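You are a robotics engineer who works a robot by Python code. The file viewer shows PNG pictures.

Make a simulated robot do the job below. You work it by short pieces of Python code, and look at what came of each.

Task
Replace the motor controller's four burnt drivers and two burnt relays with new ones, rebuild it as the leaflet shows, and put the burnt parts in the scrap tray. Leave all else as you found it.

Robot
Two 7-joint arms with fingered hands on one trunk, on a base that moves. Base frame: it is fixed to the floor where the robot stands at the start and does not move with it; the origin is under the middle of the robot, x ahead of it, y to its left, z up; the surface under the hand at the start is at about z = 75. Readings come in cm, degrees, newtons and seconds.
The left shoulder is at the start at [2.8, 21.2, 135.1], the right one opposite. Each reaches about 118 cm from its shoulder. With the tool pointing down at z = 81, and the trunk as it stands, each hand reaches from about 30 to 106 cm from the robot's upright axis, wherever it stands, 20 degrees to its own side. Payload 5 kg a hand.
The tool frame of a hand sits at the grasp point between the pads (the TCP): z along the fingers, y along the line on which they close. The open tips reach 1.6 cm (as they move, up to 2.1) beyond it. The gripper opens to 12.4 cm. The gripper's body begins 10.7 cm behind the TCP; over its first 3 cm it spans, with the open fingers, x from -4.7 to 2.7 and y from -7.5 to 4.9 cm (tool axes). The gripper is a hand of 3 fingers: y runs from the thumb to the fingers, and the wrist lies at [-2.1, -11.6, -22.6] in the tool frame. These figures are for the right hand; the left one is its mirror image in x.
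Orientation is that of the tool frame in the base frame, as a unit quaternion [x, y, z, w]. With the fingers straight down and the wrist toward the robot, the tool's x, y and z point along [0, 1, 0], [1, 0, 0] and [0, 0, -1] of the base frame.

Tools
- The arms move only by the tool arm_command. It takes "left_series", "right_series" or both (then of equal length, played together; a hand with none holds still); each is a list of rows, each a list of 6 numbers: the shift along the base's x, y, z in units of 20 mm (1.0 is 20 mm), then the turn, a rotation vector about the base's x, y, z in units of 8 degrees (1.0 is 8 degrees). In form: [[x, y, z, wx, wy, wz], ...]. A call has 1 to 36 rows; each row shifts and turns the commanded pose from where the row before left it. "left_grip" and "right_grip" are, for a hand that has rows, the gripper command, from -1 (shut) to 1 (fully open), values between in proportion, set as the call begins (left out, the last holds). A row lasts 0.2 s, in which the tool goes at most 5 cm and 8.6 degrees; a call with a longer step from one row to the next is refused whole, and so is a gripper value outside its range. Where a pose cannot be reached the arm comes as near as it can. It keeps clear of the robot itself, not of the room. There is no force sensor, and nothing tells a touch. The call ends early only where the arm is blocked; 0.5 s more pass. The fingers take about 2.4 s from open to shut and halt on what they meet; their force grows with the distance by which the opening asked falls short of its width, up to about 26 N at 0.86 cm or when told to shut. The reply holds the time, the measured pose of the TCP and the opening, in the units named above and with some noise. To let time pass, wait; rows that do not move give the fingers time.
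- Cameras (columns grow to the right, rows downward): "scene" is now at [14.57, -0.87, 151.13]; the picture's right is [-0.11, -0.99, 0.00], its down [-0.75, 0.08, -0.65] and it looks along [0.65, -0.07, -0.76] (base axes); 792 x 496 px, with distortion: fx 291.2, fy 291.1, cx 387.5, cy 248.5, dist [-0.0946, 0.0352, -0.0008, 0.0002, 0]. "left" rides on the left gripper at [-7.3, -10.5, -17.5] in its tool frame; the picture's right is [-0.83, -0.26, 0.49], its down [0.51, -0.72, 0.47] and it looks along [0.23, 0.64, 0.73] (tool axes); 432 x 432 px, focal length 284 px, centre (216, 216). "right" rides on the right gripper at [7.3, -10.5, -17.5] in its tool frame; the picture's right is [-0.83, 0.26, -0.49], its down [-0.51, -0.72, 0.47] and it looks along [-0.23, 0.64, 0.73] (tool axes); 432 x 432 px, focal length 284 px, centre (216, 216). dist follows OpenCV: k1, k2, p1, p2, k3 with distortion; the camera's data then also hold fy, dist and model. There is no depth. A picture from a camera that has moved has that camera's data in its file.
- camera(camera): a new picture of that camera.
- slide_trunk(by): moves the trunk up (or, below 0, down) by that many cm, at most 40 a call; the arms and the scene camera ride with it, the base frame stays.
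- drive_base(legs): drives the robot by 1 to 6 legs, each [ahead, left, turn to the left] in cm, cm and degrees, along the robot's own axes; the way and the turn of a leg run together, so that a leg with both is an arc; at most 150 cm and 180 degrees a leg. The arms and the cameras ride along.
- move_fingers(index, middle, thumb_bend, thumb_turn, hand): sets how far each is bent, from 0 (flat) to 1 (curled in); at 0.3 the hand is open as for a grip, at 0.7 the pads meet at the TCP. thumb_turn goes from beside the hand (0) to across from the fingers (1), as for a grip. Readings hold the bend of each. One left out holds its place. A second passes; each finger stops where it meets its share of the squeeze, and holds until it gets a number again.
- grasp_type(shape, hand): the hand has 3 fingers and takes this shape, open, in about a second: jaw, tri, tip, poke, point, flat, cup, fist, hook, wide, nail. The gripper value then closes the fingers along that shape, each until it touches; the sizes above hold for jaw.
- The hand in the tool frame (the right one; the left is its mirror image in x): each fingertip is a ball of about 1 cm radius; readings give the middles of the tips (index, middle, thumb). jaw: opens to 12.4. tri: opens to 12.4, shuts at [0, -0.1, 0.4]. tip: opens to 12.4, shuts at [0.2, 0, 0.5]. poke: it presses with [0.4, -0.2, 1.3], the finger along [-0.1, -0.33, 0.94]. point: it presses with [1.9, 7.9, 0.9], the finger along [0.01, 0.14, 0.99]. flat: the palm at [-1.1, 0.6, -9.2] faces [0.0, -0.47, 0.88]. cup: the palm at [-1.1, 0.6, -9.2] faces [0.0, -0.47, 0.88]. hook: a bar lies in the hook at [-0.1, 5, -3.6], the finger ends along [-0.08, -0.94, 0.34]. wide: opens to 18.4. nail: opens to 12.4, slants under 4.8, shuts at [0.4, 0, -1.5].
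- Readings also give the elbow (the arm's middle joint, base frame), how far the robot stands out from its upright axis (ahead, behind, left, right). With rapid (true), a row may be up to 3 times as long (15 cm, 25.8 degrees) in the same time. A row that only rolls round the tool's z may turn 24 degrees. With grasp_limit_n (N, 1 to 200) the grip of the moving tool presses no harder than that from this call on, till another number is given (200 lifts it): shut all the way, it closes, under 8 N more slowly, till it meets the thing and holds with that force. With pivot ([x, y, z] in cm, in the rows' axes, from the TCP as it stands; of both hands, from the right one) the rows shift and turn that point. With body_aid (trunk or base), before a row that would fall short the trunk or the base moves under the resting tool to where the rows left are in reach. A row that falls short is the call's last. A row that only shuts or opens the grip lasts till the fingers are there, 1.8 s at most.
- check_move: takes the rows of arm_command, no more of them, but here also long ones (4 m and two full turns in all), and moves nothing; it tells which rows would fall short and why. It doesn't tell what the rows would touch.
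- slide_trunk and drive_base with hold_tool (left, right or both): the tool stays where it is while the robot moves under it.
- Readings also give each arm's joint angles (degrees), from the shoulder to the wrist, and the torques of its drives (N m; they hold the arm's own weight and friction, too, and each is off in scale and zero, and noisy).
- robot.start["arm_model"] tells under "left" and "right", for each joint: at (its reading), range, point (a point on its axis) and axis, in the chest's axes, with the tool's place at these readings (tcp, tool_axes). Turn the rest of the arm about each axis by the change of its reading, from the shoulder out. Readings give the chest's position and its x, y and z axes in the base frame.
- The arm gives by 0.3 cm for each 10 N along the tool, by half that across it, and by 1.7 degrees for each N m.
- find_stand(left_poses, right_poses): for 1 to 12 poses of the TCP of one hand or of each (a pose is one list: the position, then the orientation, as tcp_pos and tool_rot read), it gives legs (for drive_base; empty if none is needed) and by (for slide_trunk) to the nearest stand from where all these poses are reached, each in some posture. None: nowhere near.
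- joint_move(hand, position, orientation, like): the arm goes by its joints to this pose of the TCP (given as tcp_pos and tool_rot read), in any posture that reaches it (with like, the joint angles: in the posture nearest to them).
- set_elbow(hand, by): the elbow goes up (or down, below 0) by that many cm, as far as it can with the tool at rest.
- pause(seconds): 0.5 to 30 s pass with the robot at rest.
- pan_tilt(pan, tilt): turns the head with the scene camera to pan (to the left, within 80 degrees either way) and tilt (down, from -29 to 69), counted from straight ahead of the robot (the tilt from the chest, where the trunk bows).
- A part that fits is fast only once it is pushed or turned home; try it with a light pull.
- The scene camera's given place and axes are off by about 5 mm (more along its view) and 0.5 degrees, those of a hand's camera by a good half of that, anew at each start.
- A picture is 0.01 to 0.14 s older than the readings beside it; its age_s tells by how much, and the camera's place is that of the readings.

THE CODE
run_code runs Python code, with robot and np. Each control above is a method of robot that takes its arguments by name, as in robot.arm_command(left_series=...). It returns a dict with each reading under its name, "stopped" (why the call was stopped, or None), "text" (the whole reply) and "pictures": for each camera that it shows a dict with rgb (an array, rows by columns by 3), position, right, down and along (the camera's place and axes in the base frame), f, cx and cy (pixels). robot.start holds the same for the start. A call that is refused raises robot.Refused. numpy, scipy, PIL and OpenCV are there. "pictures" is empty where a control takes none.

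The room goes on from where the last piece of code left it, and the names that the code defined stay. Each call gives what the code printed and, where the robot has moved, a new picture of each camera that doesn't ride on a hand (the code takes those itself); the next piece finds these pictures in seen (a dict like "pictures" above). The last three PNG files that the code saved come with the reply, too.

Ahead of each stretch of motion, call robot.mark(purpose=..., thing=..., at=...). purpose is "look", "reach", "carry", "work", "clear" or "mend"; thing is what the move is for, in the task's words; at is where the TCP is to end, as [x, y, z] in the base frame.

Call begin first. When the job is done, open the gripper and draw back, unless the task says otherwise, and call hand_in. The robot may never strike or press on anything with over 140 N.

Request:
begin()

```text
The code runs in /workdir/runs/start0.
t: 0.0
left_tcp_pos: [81.47, 24.69, 100.17]
left_tool_rot: [0.707, 0.707, 0.0, 0.0]
left_grip_width: 12.37
left_shape: jaw
left_bend: [0.3, 0.3, 0.3, 0.97]
left_fingertips: [[-0.93, 7.04, 0.42], [1.57, 7.09, 0.47], [-0.05, -7.18, 0.25]]
left_joint angles: [51.6, 24.2, -19.3, 93.1, 23.2, -86.1, 19.0]
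left_joint torques: [36.16, 7.3, 12.15, 14.57, -0.03, 1.58, -0.28]
left_elbow: [32.69, 39.53, 102.43]
right_tcp_pos: [60.73, -24.74, 95.46]
right_tool_rot: [0.707, 0.707, 0.0, 0.0]
right_grip_width: 12.35
right_shape: jaw
right_bend: [0.3, 0.3, 0.3, 0.97]
right_fingertips: [[0.83, 7.09, 0.41], [-1.63, 7.27, 0.5], [-0.01, -7.21, 0.26]]
right_joint angles: [24.4, 16.5, -2.6, 124.0, 13.7, -96.2, 11.3]
right_joint torques: [19.69, 9.2, 5.88, 11.97, 0.06, 0.9, 0.29]
right_elbow: [14.76, -34.7, 90.7]
trunk travel left (down, up): [-53.4, 2.9]
robot x, y, heading: [-0.04, 0.16, 0.2]
stands out: [91.1, 26.0, 48.5, 42.1]
chest position: [0.89, -0.11, 135.59]
chest axes: [[0.9725, 0.0, -0.2331], [0.0, 1.0, 0.0], [0.2331, 0.0, 0.9725]]
head pan, tilt: [-6.3, 49.2]
at 0 s; pictures: scene
```

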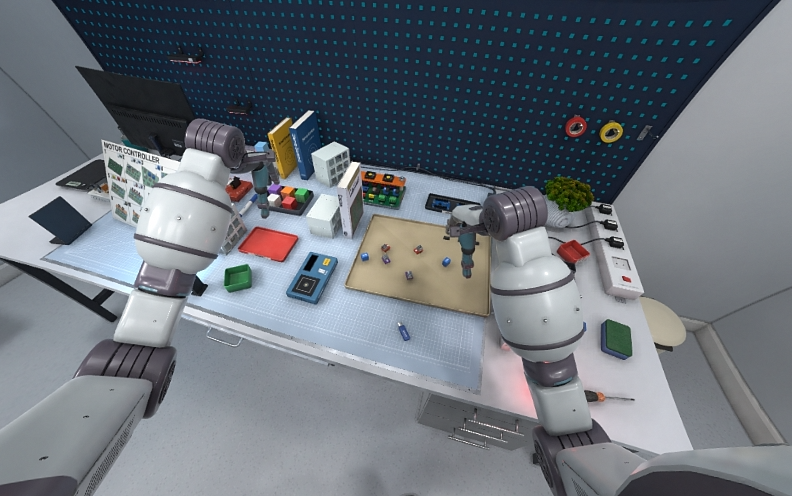

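```python
from PIL import Image
import cv2, json
print(robot.start.keys())
def save(p,name,scale=1,crop=None):
    im=Image.fromarray(p['rgb'] if isinstance(p,dict) else p)
    if crop: im=im.crop(crop)
    if scale!=1: im=im.resize((int(im.width*scale),int(im.height*scale)),Image.LANCZOS)
    im.save(name)
P={}
for c in ['scene','left','right']:
    r=robot.camera(camera=c)
    P[c]=r['pictures'][c]
    print({k:v for k,v in P[c].items() if k!='rgb'})
save(P['scene'],'scene.png',2.4)
save(P['left'],'left.png',2)
save(P['right'],'right.png',2)
print(robot.start['arm_model'])
```

```text
dict_keys(['stopped', 'text', 't', 'left_tcp_pos', 'left_tool_rot', 'left_grip_width', 'left_shape', 'left_bend', 'left_fingertips', 'left_joint angles', 'left_joint torques', 'left_elbow', 'right_tcp_pos', 'right_tool_rot', 'right_grip_width', 'right_shape', 'right_bend', 'right_fingertips', 'right_joint angles', 'right_joint torques', 'right_elbow', 'trunk travel left (down, up)', 'robot x, y, heading', 'stands out', 'chest position', 'chest axes', 'head pan, tilt', 'pictures', 'arm_model'])
{'position': array([ 14.57,  -0.87, 151.13]), 'right': array([-0.1089, -0.994 ,  0.    ]), 'down': array([-0.7521,  0.0824, -0.6539]), 'along': array([ 0.65  , -0.0712, -0.7566]), 'f': 291.2, 'cx': 387.5, 'cy': 248.5, 'fy': 291.1, 'dist': array([-0.0946,  0.0352, -0.0008,  0.0002,  0.    ]), 'model': 'radial', 'age_s': 0.105}
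{'position': array([ 71.12,  17.28, 117.59]), 'right': array([-0.2614, -0.8299, -0.4929]), 'down': array([-0.722 ,  0.507 , -0.4708]), 'along': array([ 0.6405,  0.2328, -0.7317]), 'f': 284.1, 'cx': 216.0, 'cy': 216.0, 'age_s': 0.101}
{'position': array([ 50.16, -17.39, 113.07]), 'right': array([ 0.262 , -0.8298,  0.4927]), 'down': array([-0.7207, -0.5078, -0.4718]), 'along': array([ 0.6417, -0.2315, -0.7311]), 'f': 284.1, 'cx': 216.0, 'cy': 216.0, 'age_s': 0.104}
{'left': {'at': [51.58, 24.22, -19.34, 93.09, 23.23, -86.12, 18.96], 'range': [[-66.0, 170.0], [-23.0, 147.0], [-147.0, 147.0], [2.0, 144.0], [-164.0, 164.0], [-115.0, 115.0], [-172.0, 172.0]], 'point': [[2.0, 12.79, 0.0], [2.0, 21.17, 0.0], [12.25, 27.06, -8.13], [38.67, 39.71, -24.76], [50.6, 36.55, -16.99], [70.21, 26.83, 3.56], [74.45, 26.83, 0.06]], 'axis': [[0.0, -1.0, 0.0], [0.6214, 0.0, 0.7835], [-0.7145, -0.4102, 0.5667], [0.0974, -0.8605, -0.5], [-0.6532, 0.3238, -0.6845], [-0.2066, -0.9459, -0.2503], [-0.771, -0.0001, 0.6368]], 'slides': [False, False, False, False, False, False, False], 'tcp': [86.72, 24.69, -15.68], 'tool_axes': [[-0.0003, 1.0, -0.0002], [0.9726, 0.0003, 0.2325], [0.2325, -0.0001, -0.9726]]}, 'right': {'at': [24.41, 16.52, -2.58, 123.96, 13.7, -96.18, 11.29], 'range': [[-66.0, 170.0], [-23.0, 147.0], [-147.0, 147.0], [2.0, 144.0], [-164.0, 164.0], [-115.0, 115.0], [-172.0, 172.0]], 'point': [[2.0, -12.8, 0.0], [2.0, -21.17, 0.0], [7.69, -25.25, -12.53], [24.24, -34.62, -40.33], [34.85, -32.63, -30.53], [51.0, -26.79, -5.89], [55.24, -26.79, -9.39]], 'axis': [[0.0, -1.0, 0.0], [-0.9106, 0.0, -0.4132], [0.3962, -0.2843, -0.873], [-0.0764, -0.9578, 0.2772], [0.5376, 0.1946, 0.8204], [0.1246, -0.9807, 0.1509], [0.7712, 0.0001, -0.6366]], 'slides': [False, False, False, False, False, False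, False], 'tcp': [67.51, -24.65, -25.13], 'tool_axes': [[0.0, 1.0, 0.0001], [0.9725, -0.0001, 0.2328], [0.2328, 0.0001, -0.9725]]}}
at 0 s; pictures: scene.png, left.png, right.png
```

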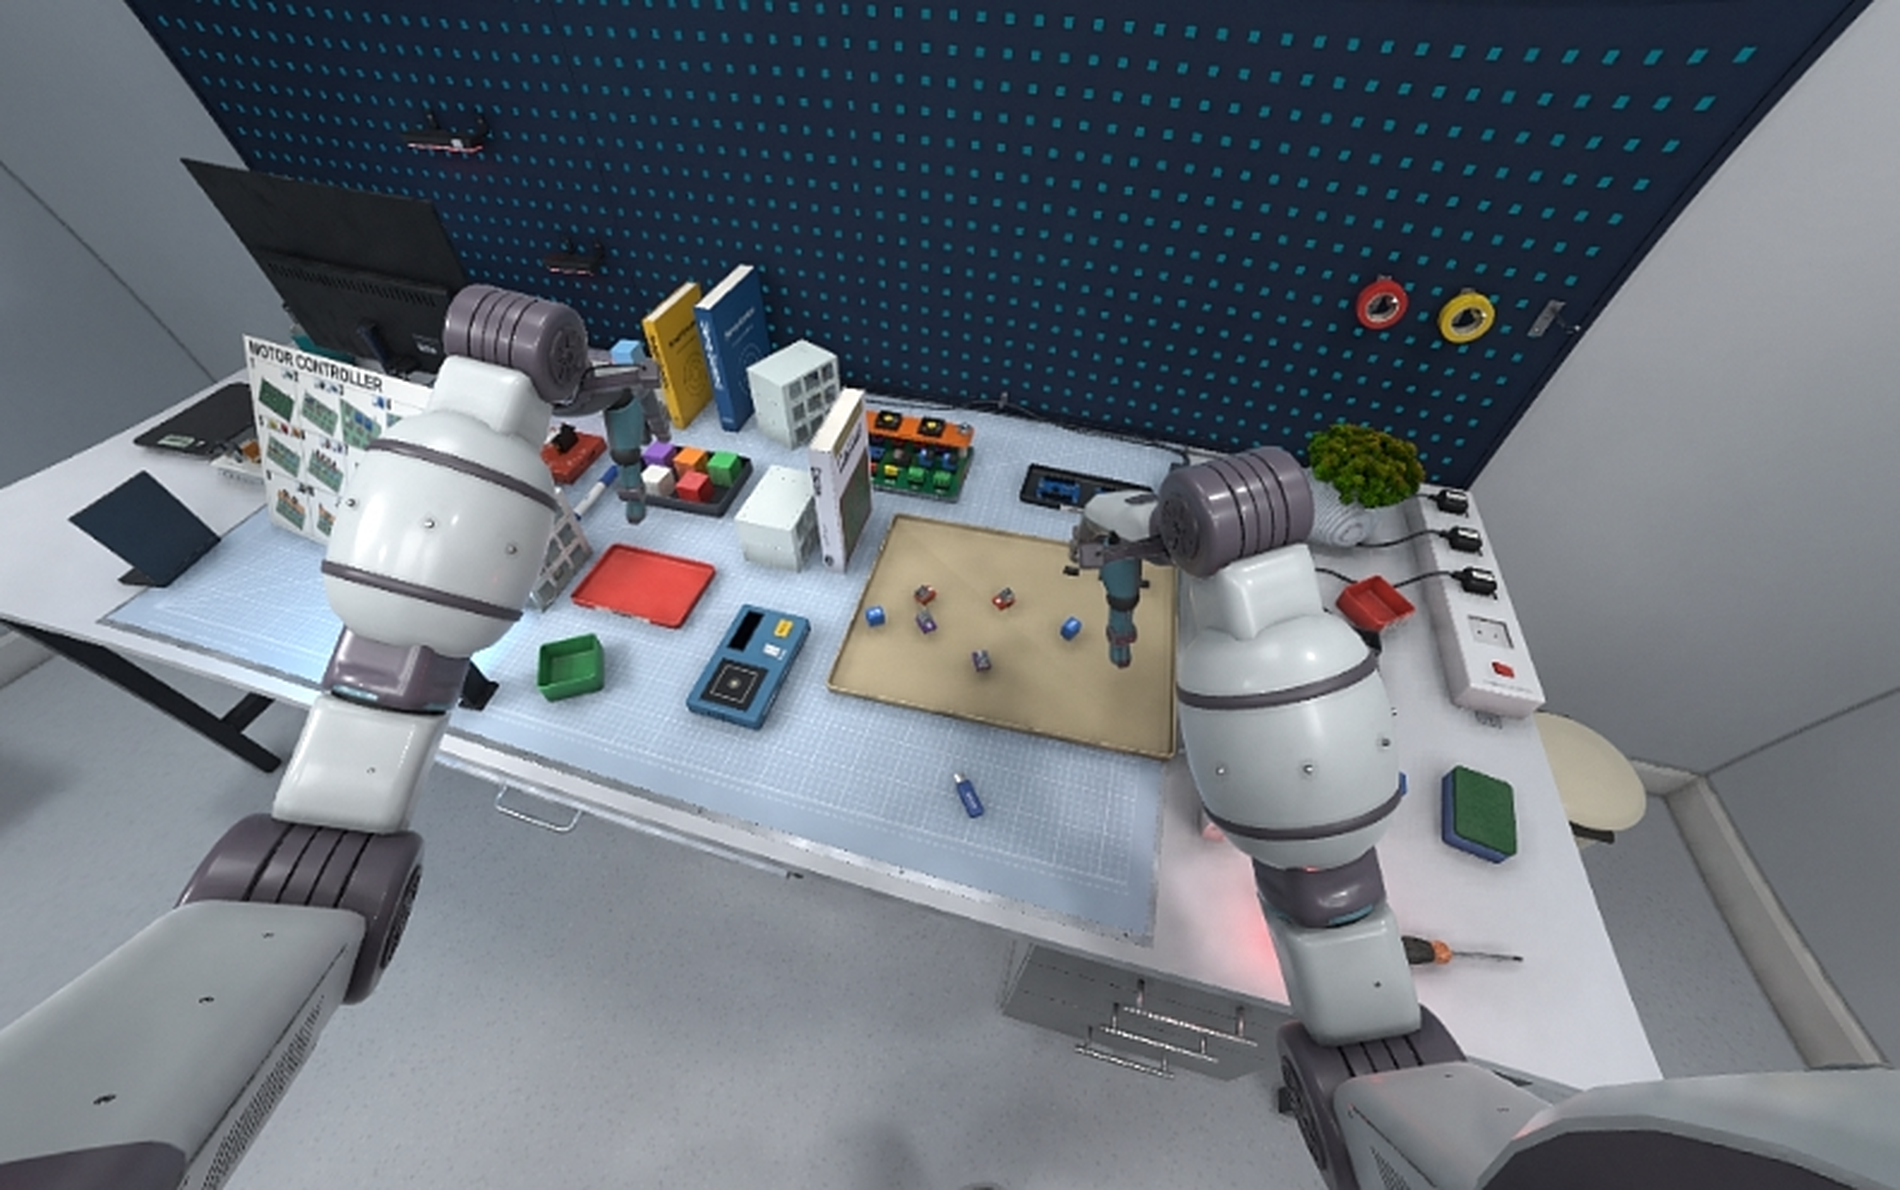

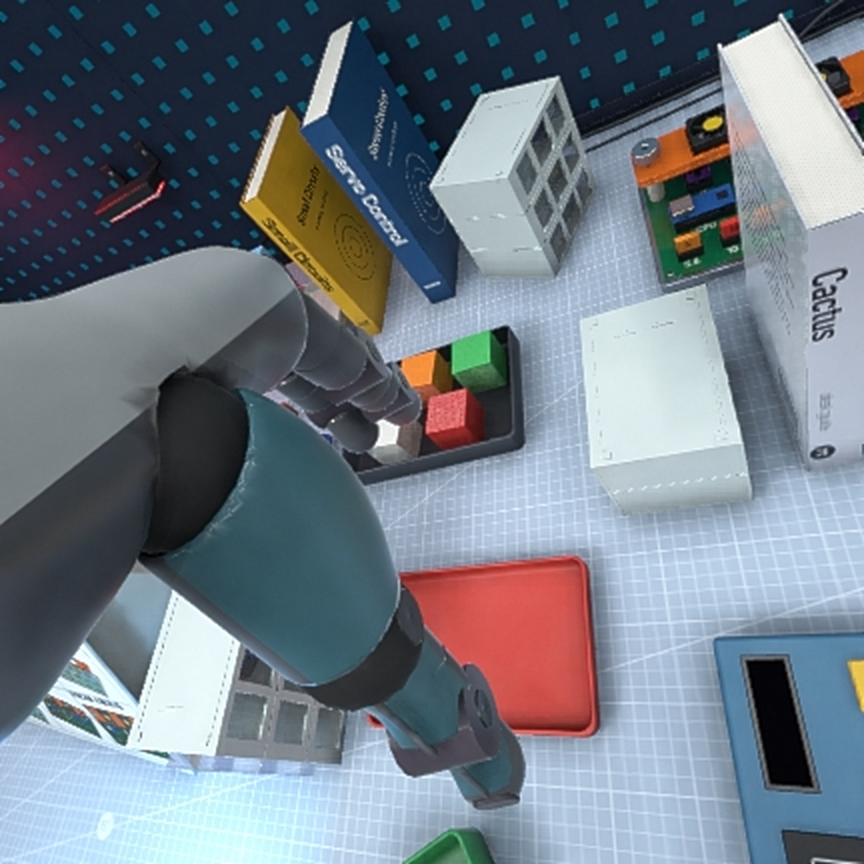

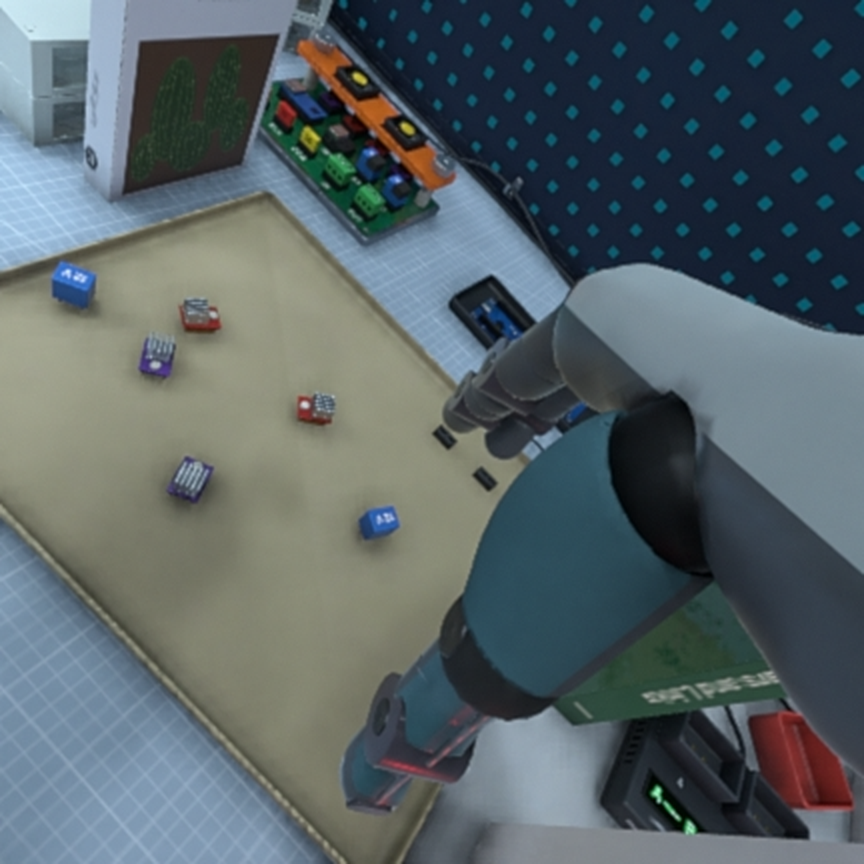

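```python
from scipy.spatial.transform import Rotation as Rot
def ray(p,u,v):
    if 'dist' in p and p.get('dist') is not None:
        K=np.array([[p['f'],0,p['cx']],[0,p.get('fy',p['f']),p['cy']],[0,0,1.]])
        xy=cv2.undistortPointsIter(np.array([[[u,v]]],float),K,np.array(p['dist'],float),None,None,(cv2.TERM_CRITERIA_COUNT|cv2.TERM_CRITERIA_EPS,100,1e-9))[0,0]
    else:
        xy=np.array([(u-p['cx'])/p['f'],(v-p['cy'])/p['f']])
    d=xy[0]*np.array(p['right'])+xy[1]*np.array(p['down'])+np.array(p['along'])
    return np.array(p['position'],float),d/np.linalg.norm(d)
def hit(p,u,v,z=75):
    o,d=ray(p,u,v); return o+d*(z-o[2])/d[2]
def proj(p,X):
    X=np.atleast_2d(np.array(X,float))-p['position']
    x=X@p['right']/(X@p['along']); y=X@p['down']/(X@p['along'])
    if p.get('dist') is not None:
        k1,k2,p1,p2,k3=p['dist']; r2=x*x+y*y; s=1+k1*r2+k2*r2**2+k3*r2**3
        x,y=x*s+2*p1*x*y+p2*(r2+2*x*x), y*s+p1*(r2+2*y*y)+2*p2*x*y
    return np.stack([x*p['f']+p['cx'],y*p.get('fy',p['f'])+p['cy']],-1).squeeze()
def tri(obs):
    A=np.zeros((3,3));b=np.zeros(3);L=[]
    for p,u,v in obs:
        o,d=ray(p,u,v);M=np.eye(3)-np.outer(d,d);A+=M;b+=M@o;L.append((o,M))
    X=np.linalg.solve(A,b)
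    return X,[float(np.linalg.norm(M@(X-o))) for o,M in L]
def cam(c,n=1):
    ps=[robot.camera(camera=c)['pictures'][c] for i in range(n)]
    p=dict(ps[-1]); 
    if n>1:
        p['rgb']=np.clip(np.mean([q['rgb'].astype(float) for q in ps],0)+.5,0,255).astype(np.uint8)
        for k in ['position','right','down','along']: p[k]=np.mean([q[k] for q in ps],0)
    return p
S0=cam('scene',8);L0=cam('left',8);R0=cam('right',8)
save(S0,'a.png',8,(90,130,210,240))
save(S0,'b.png',8,(330,150,480,290))
save(R0,'c.png',7,(115,5,255,130))
for n,(u,v) in dict(ctrl_fr=(400,208),ctrl_fl=(364,203),mat_nl=(346,286),mat_fl=(373,215),mat_nr=(489,315),redtray=(268,244),green=(238,278),leafbl=(114,220),edge1=(200,322),edge2=(480,408),redbin=(573,253)).items(): print(n,hit(S0,u,v).round(1))
```

```text
ctrl_fr [100.4 -15.2  75. ]
ctrl_fl [105.   -1.3  75. ]
mat_nl [66.   6.5 75. ]
mat_fl [97.5 -4.3 75. ]
mat_nr [ 51.2 -34.7  75. ]
redtray [86.7 34.  75. ]
green [72.6 41.7 75. ]
leafbl [107.  100.1  75. ]
edge1 [57.6 49.7 75. ]
edge2 [ 27.2 -24.6  75. ]
redbin [ 70.7 -72.8  75. ]
at 0 s; pictures: a.png, b.png, c.png
```

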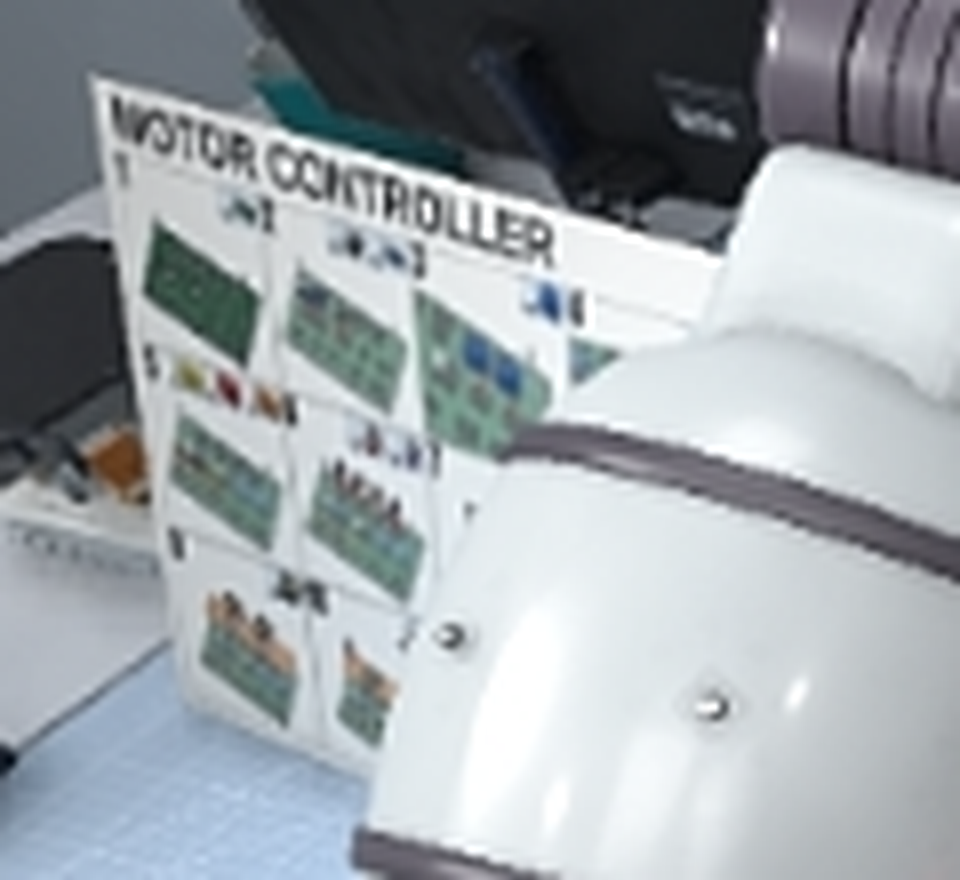

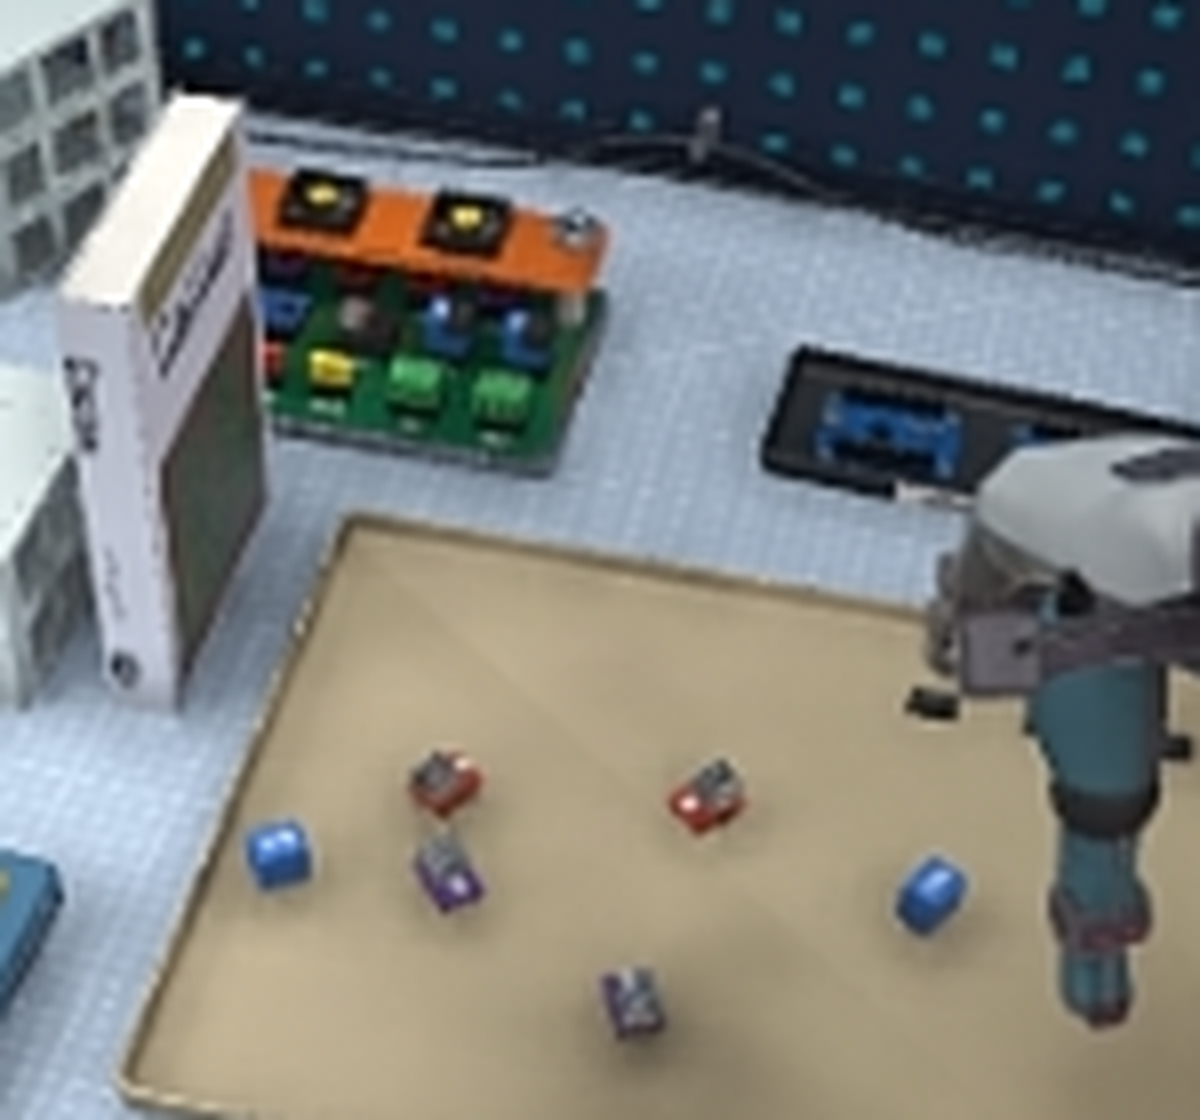

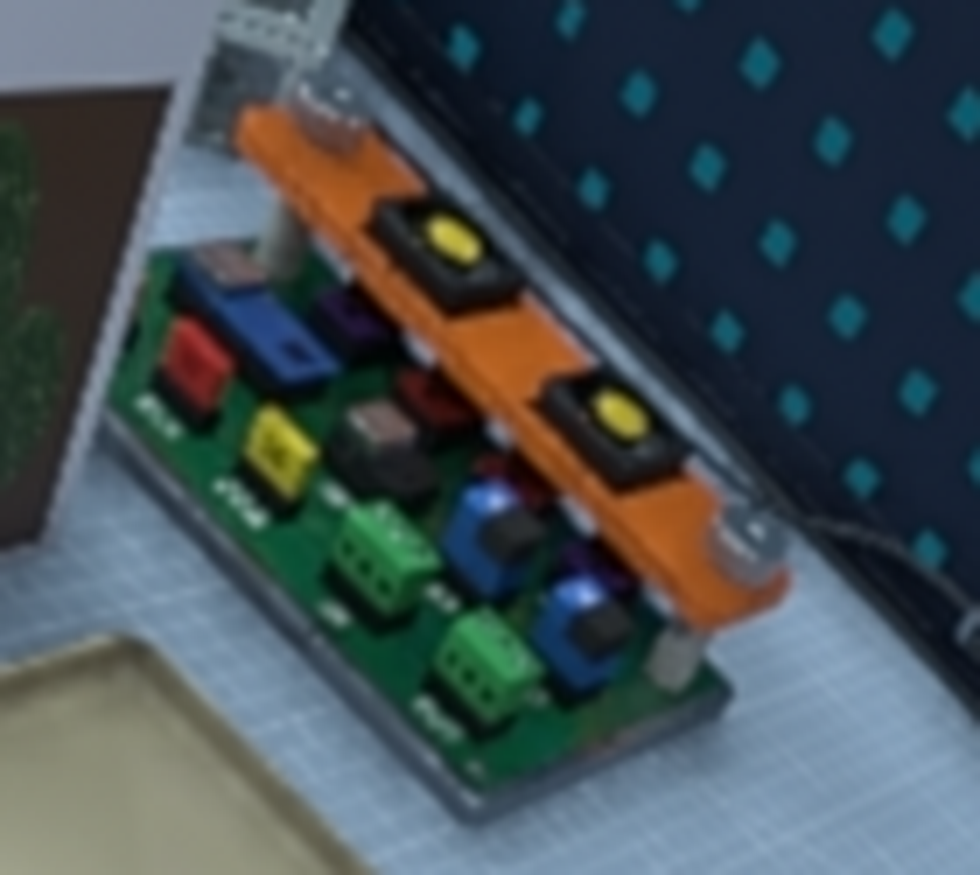

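```python
save(S0,'a.png',8,(200,170,350,310))
save(S0,'b.png',8,(420,170,660,310))
save(L0,'c.png',5,(0,230,310,432))
```

```text
at 0 s; pictures: a.png, b.png, c.png
```

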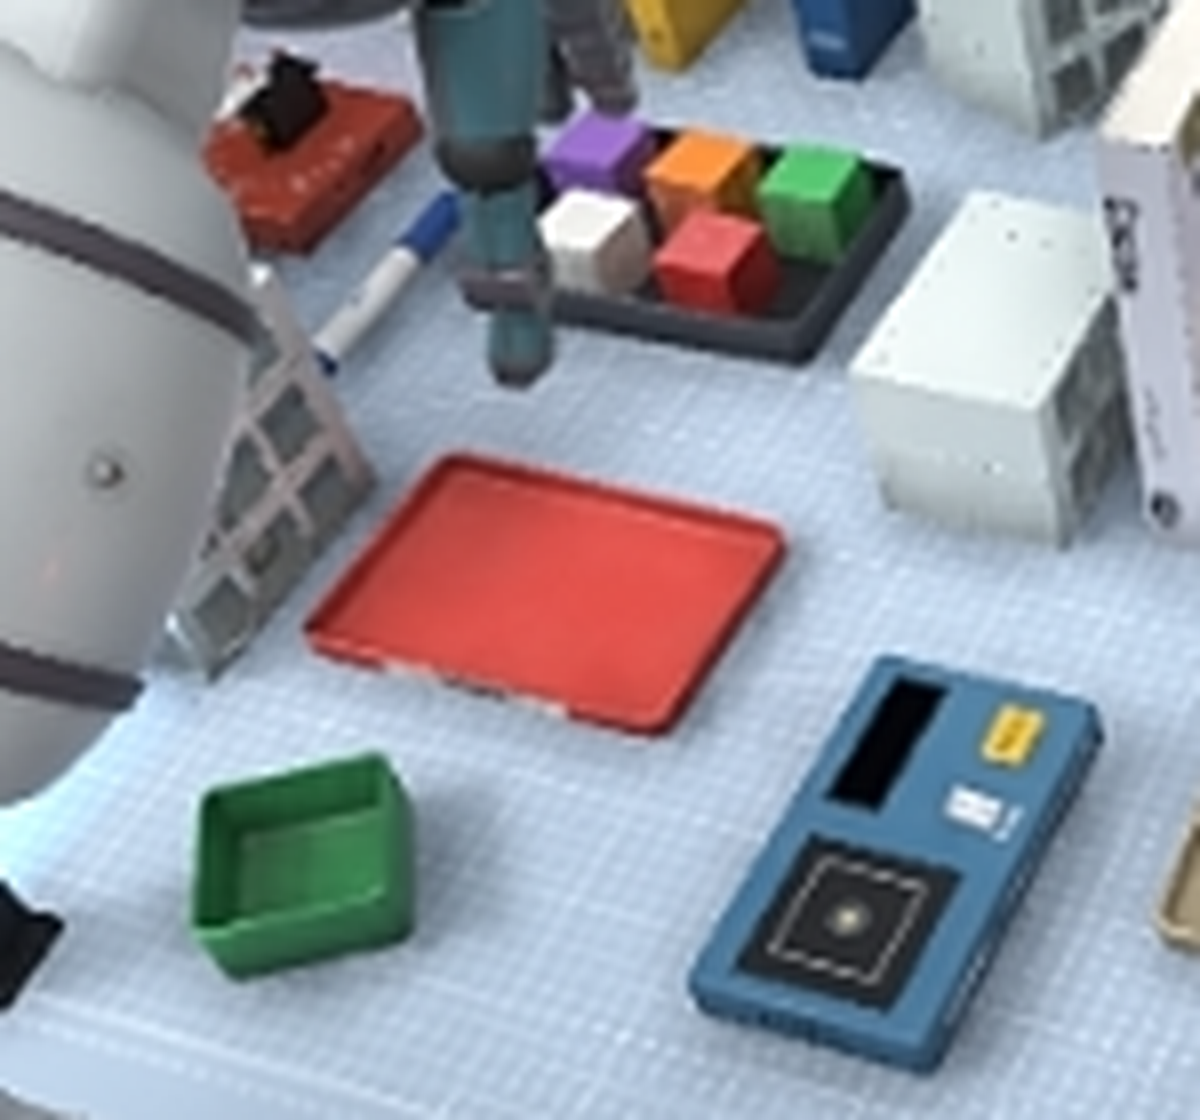

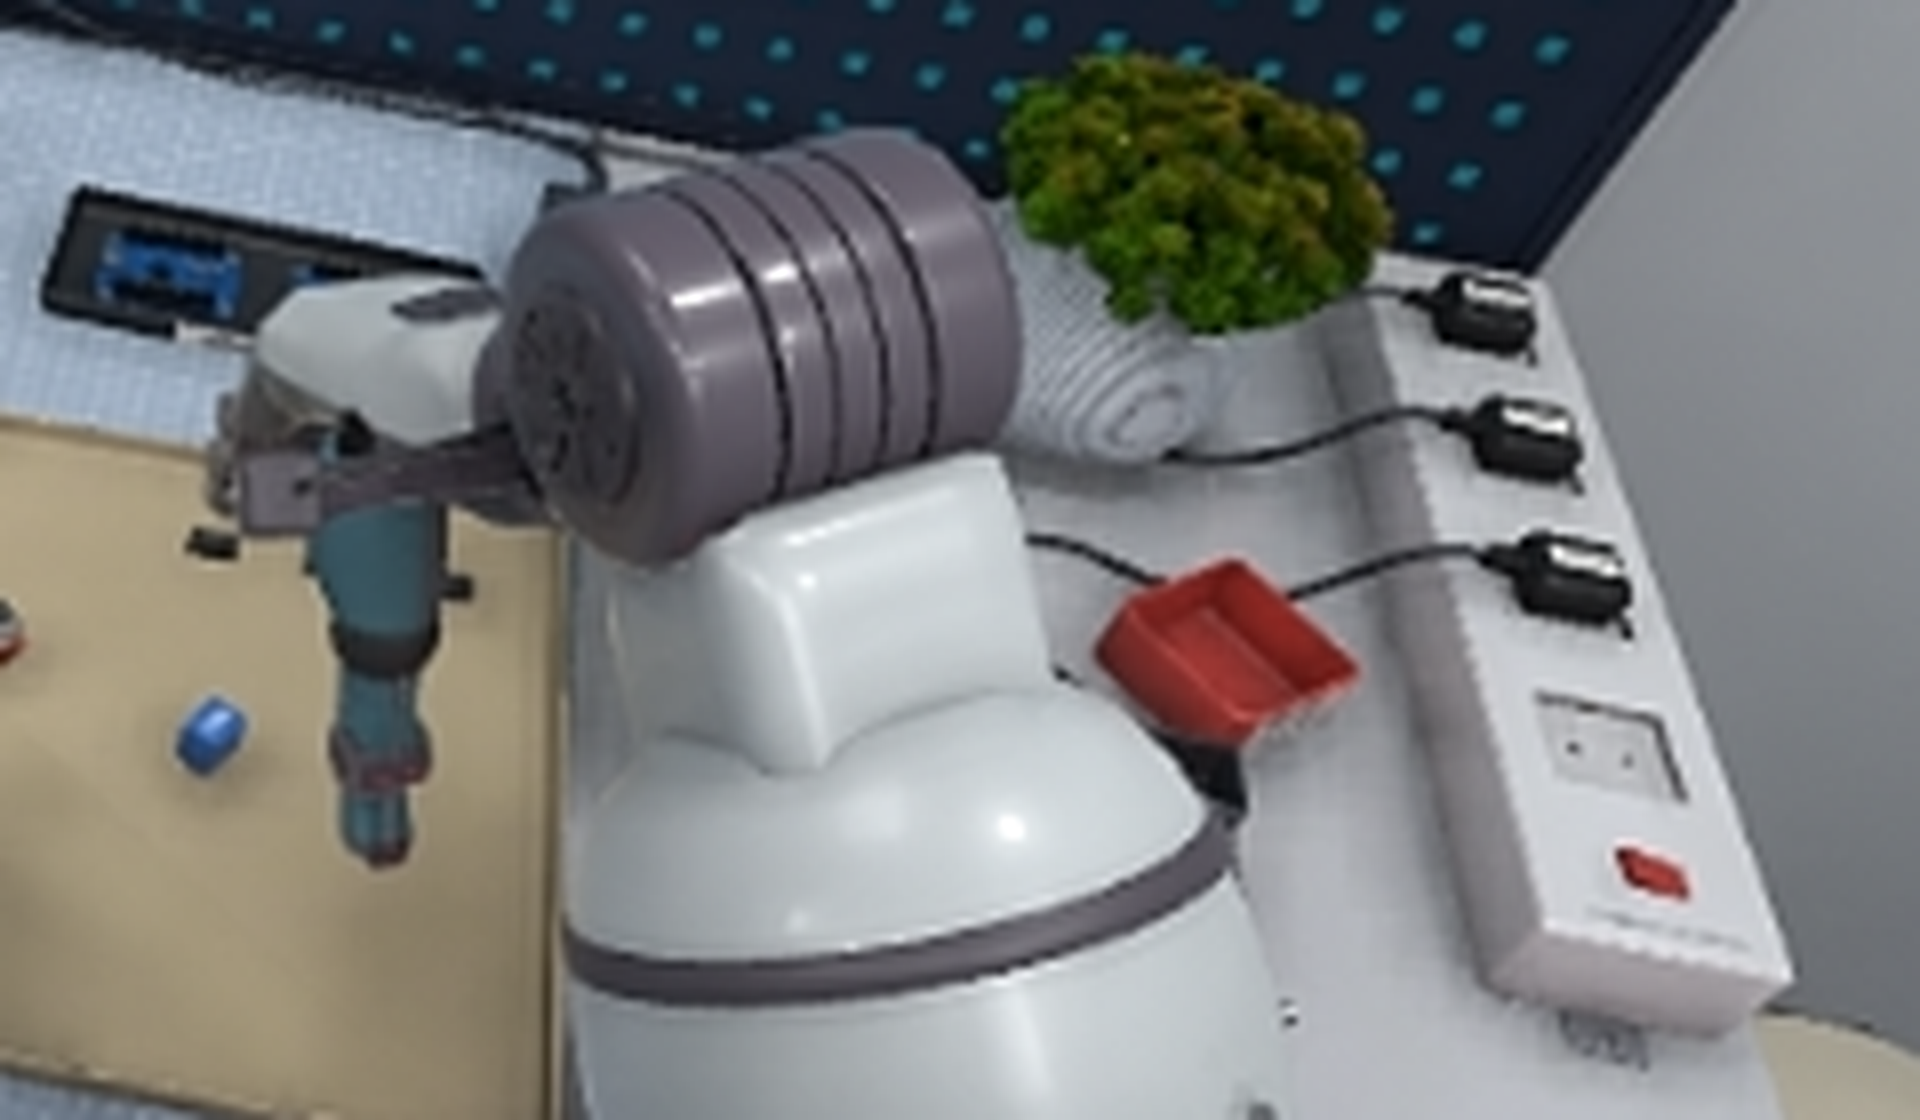

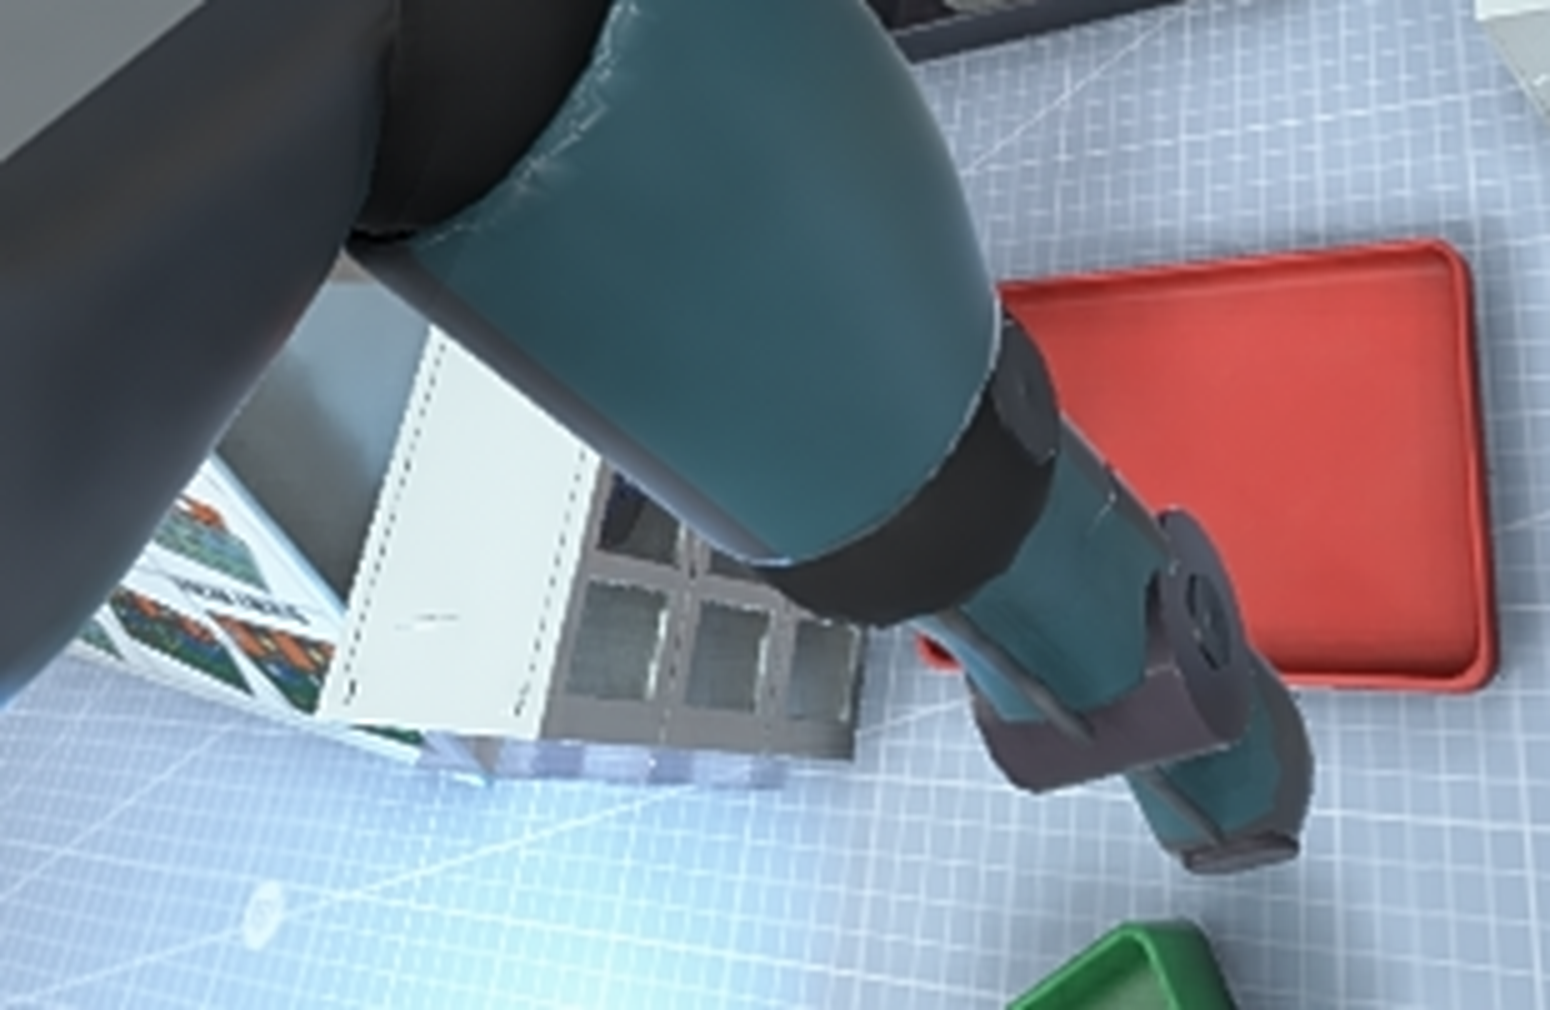

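```python
bl=hit(S0,113.1,217.5); br=hit(L0,98,386); print(bl,br,np.linalg.norm(bl-br))
print('bottom edge scene',hit(S0,90+370/8,130+780/8), 'left cam',hit(L0,50/5,230+650/5))
for z in [95,100,105,110]:
    print(z,hit(S0,101.5,139.4,z).round(1),hit(S0,90+720/8,130+255/8,z).round(1))
# cabinet
print(hit(L0,855/5,230+755/5), hit(S0,200+210/8,170+680/8),hit(S0,200+375/8,170+490/8))
for z in [85,88,91]: print(z,hit(L0,540/5,230+738/5,z),hit(L0,318/5,230+717/5,z))
# book
print('book',hit(S0,330+180/8,150+705/8),hit(S0,330+265/8,150+500/8),hit(S0,330+105/8,150+700/8))
print(tri([(S0,330+135/8,150+305/8),(L0,805/2,223/2)]))
print(tri([(S0,330+240/8,150+100/8),(L0,783/2,17/2)]))
print('nut R',tri([(S0,330+575/8,150+222/8),(R0,115+748/7,5+530/7)]))
print('nut L',tri([(L0,645/2,149/2),(R0,115+328/7,5+95/7)]))
print('fan L',tri([(S0,330+321/8,150+196/8),(L0,712/2,123/2),(R0,115+453/7,5+240/7)]))
print('fan R',tri([(S0,330+466/8,150+218/8),(R0,115+620/7,5+413/7)]))
print('corner',tri([(S0,330+552/8,150+478/8),(R0,115+475/7,5+820/7)]))
```

```text
[108.60699694 101.24575489  75.        ] [87.81701144 63.67148061 75.        ] 42.94239845055911
bottom edge scene [101.37398915  88.50114456  75.        ] left cam [103.36727924  93.12634175  75.        ]
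95 [135.1 105.4  95. ] [112.6  64.7  95. ]
100 [124.3  95.9 100. ] [103.9  58.9 100. ]
105 [113.6  86.4 105. ] [ 95.2  53.1 105. ]
110 [102.9  77.  110. ] [ 86.4  47.2 110. ]
[83.18319409 47.54169686 75.        ] [83.07995967 48.11837874 75.        ] [94.09601089 43.11753198 75.        ]
85 [84.33008196 50.85520163 85.        ] [88.16013049 60.19785992 85.        ]
88 [83.11405723 47.76451108 88.        ] [86.59153916 56.24715173 88.        ]
91 [81.8980325  44.67382054 91.        ] [85.02294783 52.29644355 91.        ]
book [86.201936    3.85502912 75.        ] [99.3457981  -0.64909793 75.        ] [86.87806244  7.19299477 75.        ]
(array([90.9508328 ,  3.82587523, 93.62444958]), [0.107688698393885, 0.10768869839386667])
(array([99.24791653, -0.99647669, 97.78368995]), [0.3765641572641629, 0.3765641572641743])
nut R (array([110.03049144, -17.4288964 ,  82.72116292]), [0.48420560153956205, 0.4842056015395658])
nut L (array([1.18144580e+02, 2.54412066e-02, 8.20917745e+01]), [0.045045282373836946, 0.04504528237384874])
fan L (array([116.01824676,  -5.16171699,  81.49777875]), [0.7828641393765026, 0.3381034420086753, 0.4718380613413091])
fan R (array([112.01183019, -12.2690559 ,  82.12336528]), [0.6269531316279666, 0.6269531316279802])
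corner (array([100.10685267, -15.08806251,  75.13992254]), [0.6703424407134622, 0.6703424407134551])
at 0 s; pictures: none, as the robot has not moved
```

```python
from scipy.interpolate import CubicSpline, PchipInterpolator
from scipy.spatial.transform import Slerp, RotationSpline
CAM={'left':dict(p=np.array([-7.3,-10.5,-17.5])),'right':dict(p=np.array([7.3,-10.5,-17.5]))}
st=robot.start
# hand-eye as given, from the readings
for h,pp in (('left',L0),('right',R0)):
    Rt=Rot.from_quat([2**-.5,2**-.5,0,0]).as_matrix()
    M=Rt.T@np.array([pp['right'],pp['down'],pp['along']]).T
    CAM[h]['R']=Rot.from_matrix(M).as_matrix(); print(h,CAM[h]['R'].T.round(3))
CMD={h:[np.array(st[h+'_tcp_pos'],float),Rot.from_quat([2**-.5,2**-.5,0,0])] for h in ('left','right')}
LAST={'r':st}
def down(yaw,tilt=0,roll=0):
    # fingers down; tool y (thumb->fingers) has azimuth yaw; tilt>0 leans the fingertips away along tool y
    return Rot.from_euler('z',yaw,degrees=True)*Rot.from_euler('y',-tilt,degrees=True)*Rot.from_euler('x',roll,degrees=True)*Rot.from_quat([2**-.5,2**-.5,0,0])
def path_rows(h,wps,v=4.0,w=7.0,n=None,start=None):
    p0,r0=start or CMD[h]
    ps=[np.array(p0,float)];rs=[r0]
    for p,r in wps:
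        ps.append(np.array(p,float)); rs.append(r if r is not None else rs[-1])
    seg=[max(np.linalg.norm(ps[i+1]-ps[i])/v,np.degrees((rs[i+1]*rs[i].inv()).magnitude())/w,1e-3) for i in range(len(ps)-1)]
    s=np.r_[0,np.cumsum(seg)]
    fp=PchipInterpolator(s,np.array(ps)); fr=Slerp(s,Rot.concatenate(rs))
    N=n or max(1,int(np.ceil(s[-1]+ (1.5 if s[-1]>1.5 else 0))))
    while True:
        wts=np.ones(N)
        if N>=5: wts[0]=wts[-1]=.4; wts[1]=wts[-2]=.8
        elif N>=3: wts[0]=wts[-1]=.65
        t=np.r_[0,np.cumsum(wts)]/wts.sum()*s[-1]; t[-1]=s[-1]
        Pp=fp(t); Rr=fr(np.clip(t,0,s[-1]))
        rows=[np.r_[(Pp[i+1]-Pp[i])/2,np.degrees((Rr[i+1]*Rr[i].inv()).as_rotvec())/8] for i in range(N)]
        rows=np.array(rows)
        if np.linalg.norm(rows[:,:3],axis=1).max()*2<4.95 and np.linalg.norm(rows[:,3:],axis=1).max()*8<8.5: break
        N+=1
    return rows,(ps[-1],rs[-1])
def show(r,h=None):
    for hh in ([h] if h else ['left','right']):
        pe=np.array(r[hh+'_tcp_pos'])-CMD[hh][0]; re=np.degrees((Rot.from_quat(r[hh+'_tool_rot'])*CMD[hh][1].inv()).as_rotvec())
        print(hh,'t',r['t'],'tcp',r[hh+'_tcp_pos'],'err',pe.round(2),re.round(1),'w',r[hh+'_grip_width'],'elbow',r[hh+'_elbow'],'q',r[hh+'_joint angles'])
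    if r['stopped']: print('STOPPED',r['stopped'])
def go(h,wps,grip=None,v=4.0,w=7.0,n=None,quiet=False,**kw):
    rows,end=path_rows(h,wps,v,w,n)
    for i in range(0,len(rows),36):
        a={h+'_series':rows[i:i+36].tolist()}
        if grip is not None and i==0: a[h+'_grip']=grip
        r=robot.arm_command(**a,**kw)
        LAST['r']=r
        if r['stopped']:
            print(r['text']); CMD[h]=[np.array(r[h+'_tcp_pos']),Rot.from_quat(r[h+'_tool_rot'])]; return r
    CMD[h]=[end[0],end[1]]
    if not quiet: show(r,h)
    return r
def chk(h,wps,v=4.0,w=7.0,start=None):
    rows,end=path_rows(h,wps,v,w,start=start)
    r=robot.check_move(**{h+'_series':rows[:36].tolist()}); print(len(rows),r['text'])
def campic(h,p,R):
    M=R.as_matrix()@CAM[h]['R']
    return dict(position=np.array(p)+R.apply(CAM[h]['p']),right=M[:,0],down=M[:,1],along=M[:,2],f=284.1,cx=216.,cy=216.)
def lookpose(h,C,T,uv,near):
    d=np.array(T,float)-C; d/=np.linalg.norm(d)
    c=CAM[h]['R']@np.array([(uv[0]-216)/284.1,(uv[1]-216)/284.1,1]); c/=np.linalg.norm(c)
    a=near.apply(c); ax=np.cross(a,d); R=Rot.from_rotvec(ax/np.linalg.norm(ax)*np.arctan2(np.linalg.norm(ax),a@d))*near
    return np.array(C)-R.apply(CAM[h]['p']),R
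leaf=np.array([[108.6,101.2,75],[87.8,63.7,75],[94.8,59.8,104],[115.6,97.3,104]])
for C,near in [((68,76,102),down(40)),((68,76,102),down(60)),((70,80,102),down(50)),((70,80,102),down(20))]:
    p,R=lookpose('left',np.array(C,float),leaf.mean(0),(290,140),near)
    print(p.round(1),R.as_matrix().T.round(2)); print(proj(campic('left',p,R),leaf).round())
    chk('left',[((68,52,103),Slerp([0,1],Rot.concatenate([CMD['left'][1],R]))(.5)),(p,R)])
```

```text
left [[-0.83  -0.261  0.493]
 [ 0.507 -0.722  0.471]
 [ 0.233  0.641  0.732]]
right [[-0.83   0.262 -0.493]
 [-0.508 -0.721  0.472]
 [-0.232  0.642  0.731]]
[81.7 85.1 87.9] [[-0.34  0.9  -0.26]
 [ 0.84  0.42  0.34]
 [ 0.42 -0.11 -0.9 ]]
[[ 197.  220.]
 [ 514.  322.]
 [ 677. -195.]
 [ 169.   41.]]
19 every row is in reach
left fingertips at the last pose, as now bent (base frame): [[88.3, 87.2, 90.2], [87.5, 89.5, 89.4], [75.8, 82.1, 85.2]]
[81.5 83.3 86.7] [[-0.39  0.81 -0.43]
 [ 0.8   0.53  0.27]
 [ 0.45 -0.24 -0.86]]
[[ 184.  201.]
 [ 458.  350.]
 [ 721. -110.]
 [ 188.   13.]]
19 every row is in reach
left fingertips at the last pose, as now bent (base frame): [[87.8, 86.2, 88.7], [86.9, 88.3, 87.5], [75.9, 79.5, 84.5]]
[84.  85.9 86.5] [[-0.29  0.87 -0.4 ]
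 [ 0.87  0.42  0.27]
 [ 0.4  -0.27 -0.88]]
[[ 173.  212.]
 [ 491.  345.]
 [ 758. -148.]
 [ 163.   10.]]
20 left hand would fall short: row 19, 20 (row 19: the arm is stretched; short by 3.3 cm and 1.0 degrees; the last pose is in reach with the trunk moved by -10.0 cm; with body_aid the robot looks for a place from which the rows are in reach)
left fingertips at the last pose, as now bent (base frame): [[90.7, 88.0, 88.4], [90.0, 90.1, 87.3], [77.9, 82.9, 84.4]]
[84.7 88.4 88.4] [[-0.19  0.97 -0.15]
 [ 0.91  0.23  0.35]
 [ 0.38 -0.07 -0.92]]
[[ 197.  242.]
 [ 575.  288.]
 [ 670. -277.]
 [ 138.   61.]]
20 left hand would fall short: row 19, 20 (row 19: the arm is stretched; short by 3.1 cm and 1.0 degrees; the last pose is in reach with the trunk moved by -10.0 cm; with body_aid the robot looks for a place from which the rows are in reach)
left fingertips at the last pose, as now bent (base frame): [[91.6, 89.2, 90.7], [91.1, 91.6, 90.2], [78.3, 86.7, 85.7]]
at 0 s; pictures: scene
```

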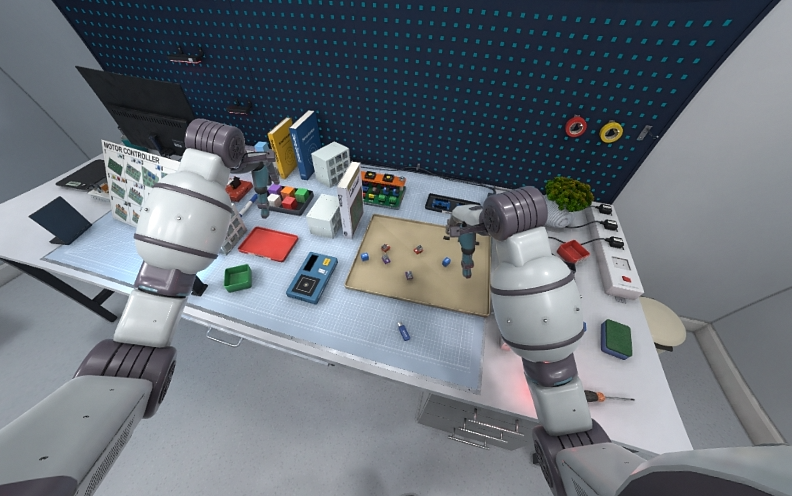

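```python
mask=np.zeros((432,432),np.uint8)
cv2.fillPoly(mask,[np.array([(0,152),(110,122),(135,124),(185,168),(212,203),(190,240),(203,292),(246,335),(263,385),(255,403),(236,404),(200,388),(188,353),(150,343),(70,284),(0,365)],np.int32)],1)
gs=np.array([leaf[0]+(leaf[1]-leaf[0])*a+(leaf[3]-leaf[0])*b for a in np.linspace(0.02,.98,12) for b in np.linspace(0.02,.9,9)])
ex=(leaf[1]-leaf[0])/np.linalg.norm(leaf[1]-leaf[0]); ey=(leaf[3]-leaf[0])/np.linalg.norm(leaf[3]-leaf[0])
nrm=np.cross(ex,ey); print(nrm)
rng=np.random.default_rng(0);best=[]
for i in range(30000):
    C=np.array([rng.uniform(50,75),rng.uniform(60,95),rng.uniform(98,115)])
    p,R=lookpose('left',C,leaf.mean(0),(rng.uniform(230,340),rng.uniform(100,260)),down(rng.uniform(-20,80),rng.uniform(0,40)))
    wr=p+R.apply([2.1,-11.6,-22.6])
    if np.linalg.norm(wr-[2.8,21.2,135.1])>87 or p[2]<93: continue
    pc=campic('left',p,R); uv=proj(pc,gs)
    ins=(uv>2).all(1)&(uv<430).all(1); ii=np.clip(uv,0,431).astype(int); vis=ins&(mask[ii[:,1],ii[:,0]]==0)
    res=np.sqrt(np.abs(np.cross(proj(pc,gs+ex)-uv,proj(pc,gs+ey)-uv)))
    best.append((vis.mean()**6*np.median(res)-0.004*np.degrees((R*CMD['left'][1].inv()).magnitude()),vis.mean(),np.median(res),C,p,R))
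best.sort(key=lambda b:-b[0])
for b in best[:6]: print(np.round(b[:3],2),b[3].round(),b[4].round(),b[5].as_matrix().T.round(2).tolist(),np.degrees((b[5]*CMD['left'][1].inv()).magnitude()).round(),proj(campic('left',b[4],b[5]),leaf).round().tolist())
```

```text
[-0.84290129  0.46752925  0.26633356]
[5.3  0.99 5.76] [ 68.  67. 113.] [75. 75. 94.] [[-0.51, 0.82, -0.26], [0.85, 0.53, -0.01], [0.13, -0.23, -0.97]] 35.0 [[167.0, 154.0], [351.0, 260.0], [468.0, -33.0], [131.0, -22.0]]
[5.28 1.   5.38] [ 51.  80. 112.] [63. 84. 94.] [[-0.26, 0.9, -0.34], [0.94, 0.31, 0.12], [0.21, -0.29, -0.93]] 27.0 [[178.0, 162.0], [369.0, 204.0], [429.0, -29.0], [158.0, 12.0]]
[5.23 1.   5.37] [ 69.  63. 114.] [74. 73. 96.] [[-0.58, 0.81, -0.12], [0.81, 0.58, 0.01], [0.08, -0.09, -0.99]] 36.0 [[192.0, 151.0], [371.0, 250.0], [457.0, -58.0], [144.0, -12.0]]
[5.17 1.   5.31] [ 54.  71. 111.] [65. 78. 93.] [[-0.44, 0.83, -0.34], [0.86, 0.5, 0.12], [0.27, -0.24, -0.93]] 36.0 [[189.0, 153.0], [364.0, 225.0], [450.0, -29.0], [178.0, 0.0]]
[5.15 0.99 5.54] [ 56.  76. 112.] [68. 83. 96.] [[-0.29, 0.93, -0.23], [0.93, 0.33, 0.16], [0.23, -0.16, -0.96]] 24.0 [[192.0, 183.0], [398.0, 223.0], [447.0, -38.0], [158.0, 38.0]]
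[5.11 1.   5.24] [ 58.  67. 108.] [70. 79. 95.] [[-0.4, 0.91, -0.11], [0.85, 0.41, 0.33], [0.34, 0.04, -0.94]] 32.0 [[219.0, 206.0], [424.0, 250.0], [429.0, -43.0], [180.0, 74.0]]
at 0 s; pictures: none, as the robot has not moved
```

```python
pL,RL=lookpose('left',np.array([58.,77,111]),leaf.mean(0),(265,130),best[4][5])
print(pL,proj(campic('left',pL,RL),leaf).round())
robot.mark(purpose='look',thing='leaflet',at=pL.tolist())
Rm=Slerp([0,1],Rot.concatenate([CMD['left'][1],RL]))(.4)
r=go('left',[((64,38,102),Rm)])
L1=cam('left',6);save(L1,'a.png',2.5)
```

```text
[70.36963678 84.02781381 94.64787723] [[189. 195.]
 [406. 238.]
 [458. -35.]
 [155.  47.]]
left t 2.1 tcp [64.2, 37.94, 102.1] err [ 0.2  -0.06  0.1 ] [ 0.2  0.  -0.2] w 12.37 elbow [14.59, 50.44, 98.93] q [26.0, 37.6, 2.5, 119.6, 33.0, -86.1, 23.9]
at 2 s; pictures: scene, a.png
```

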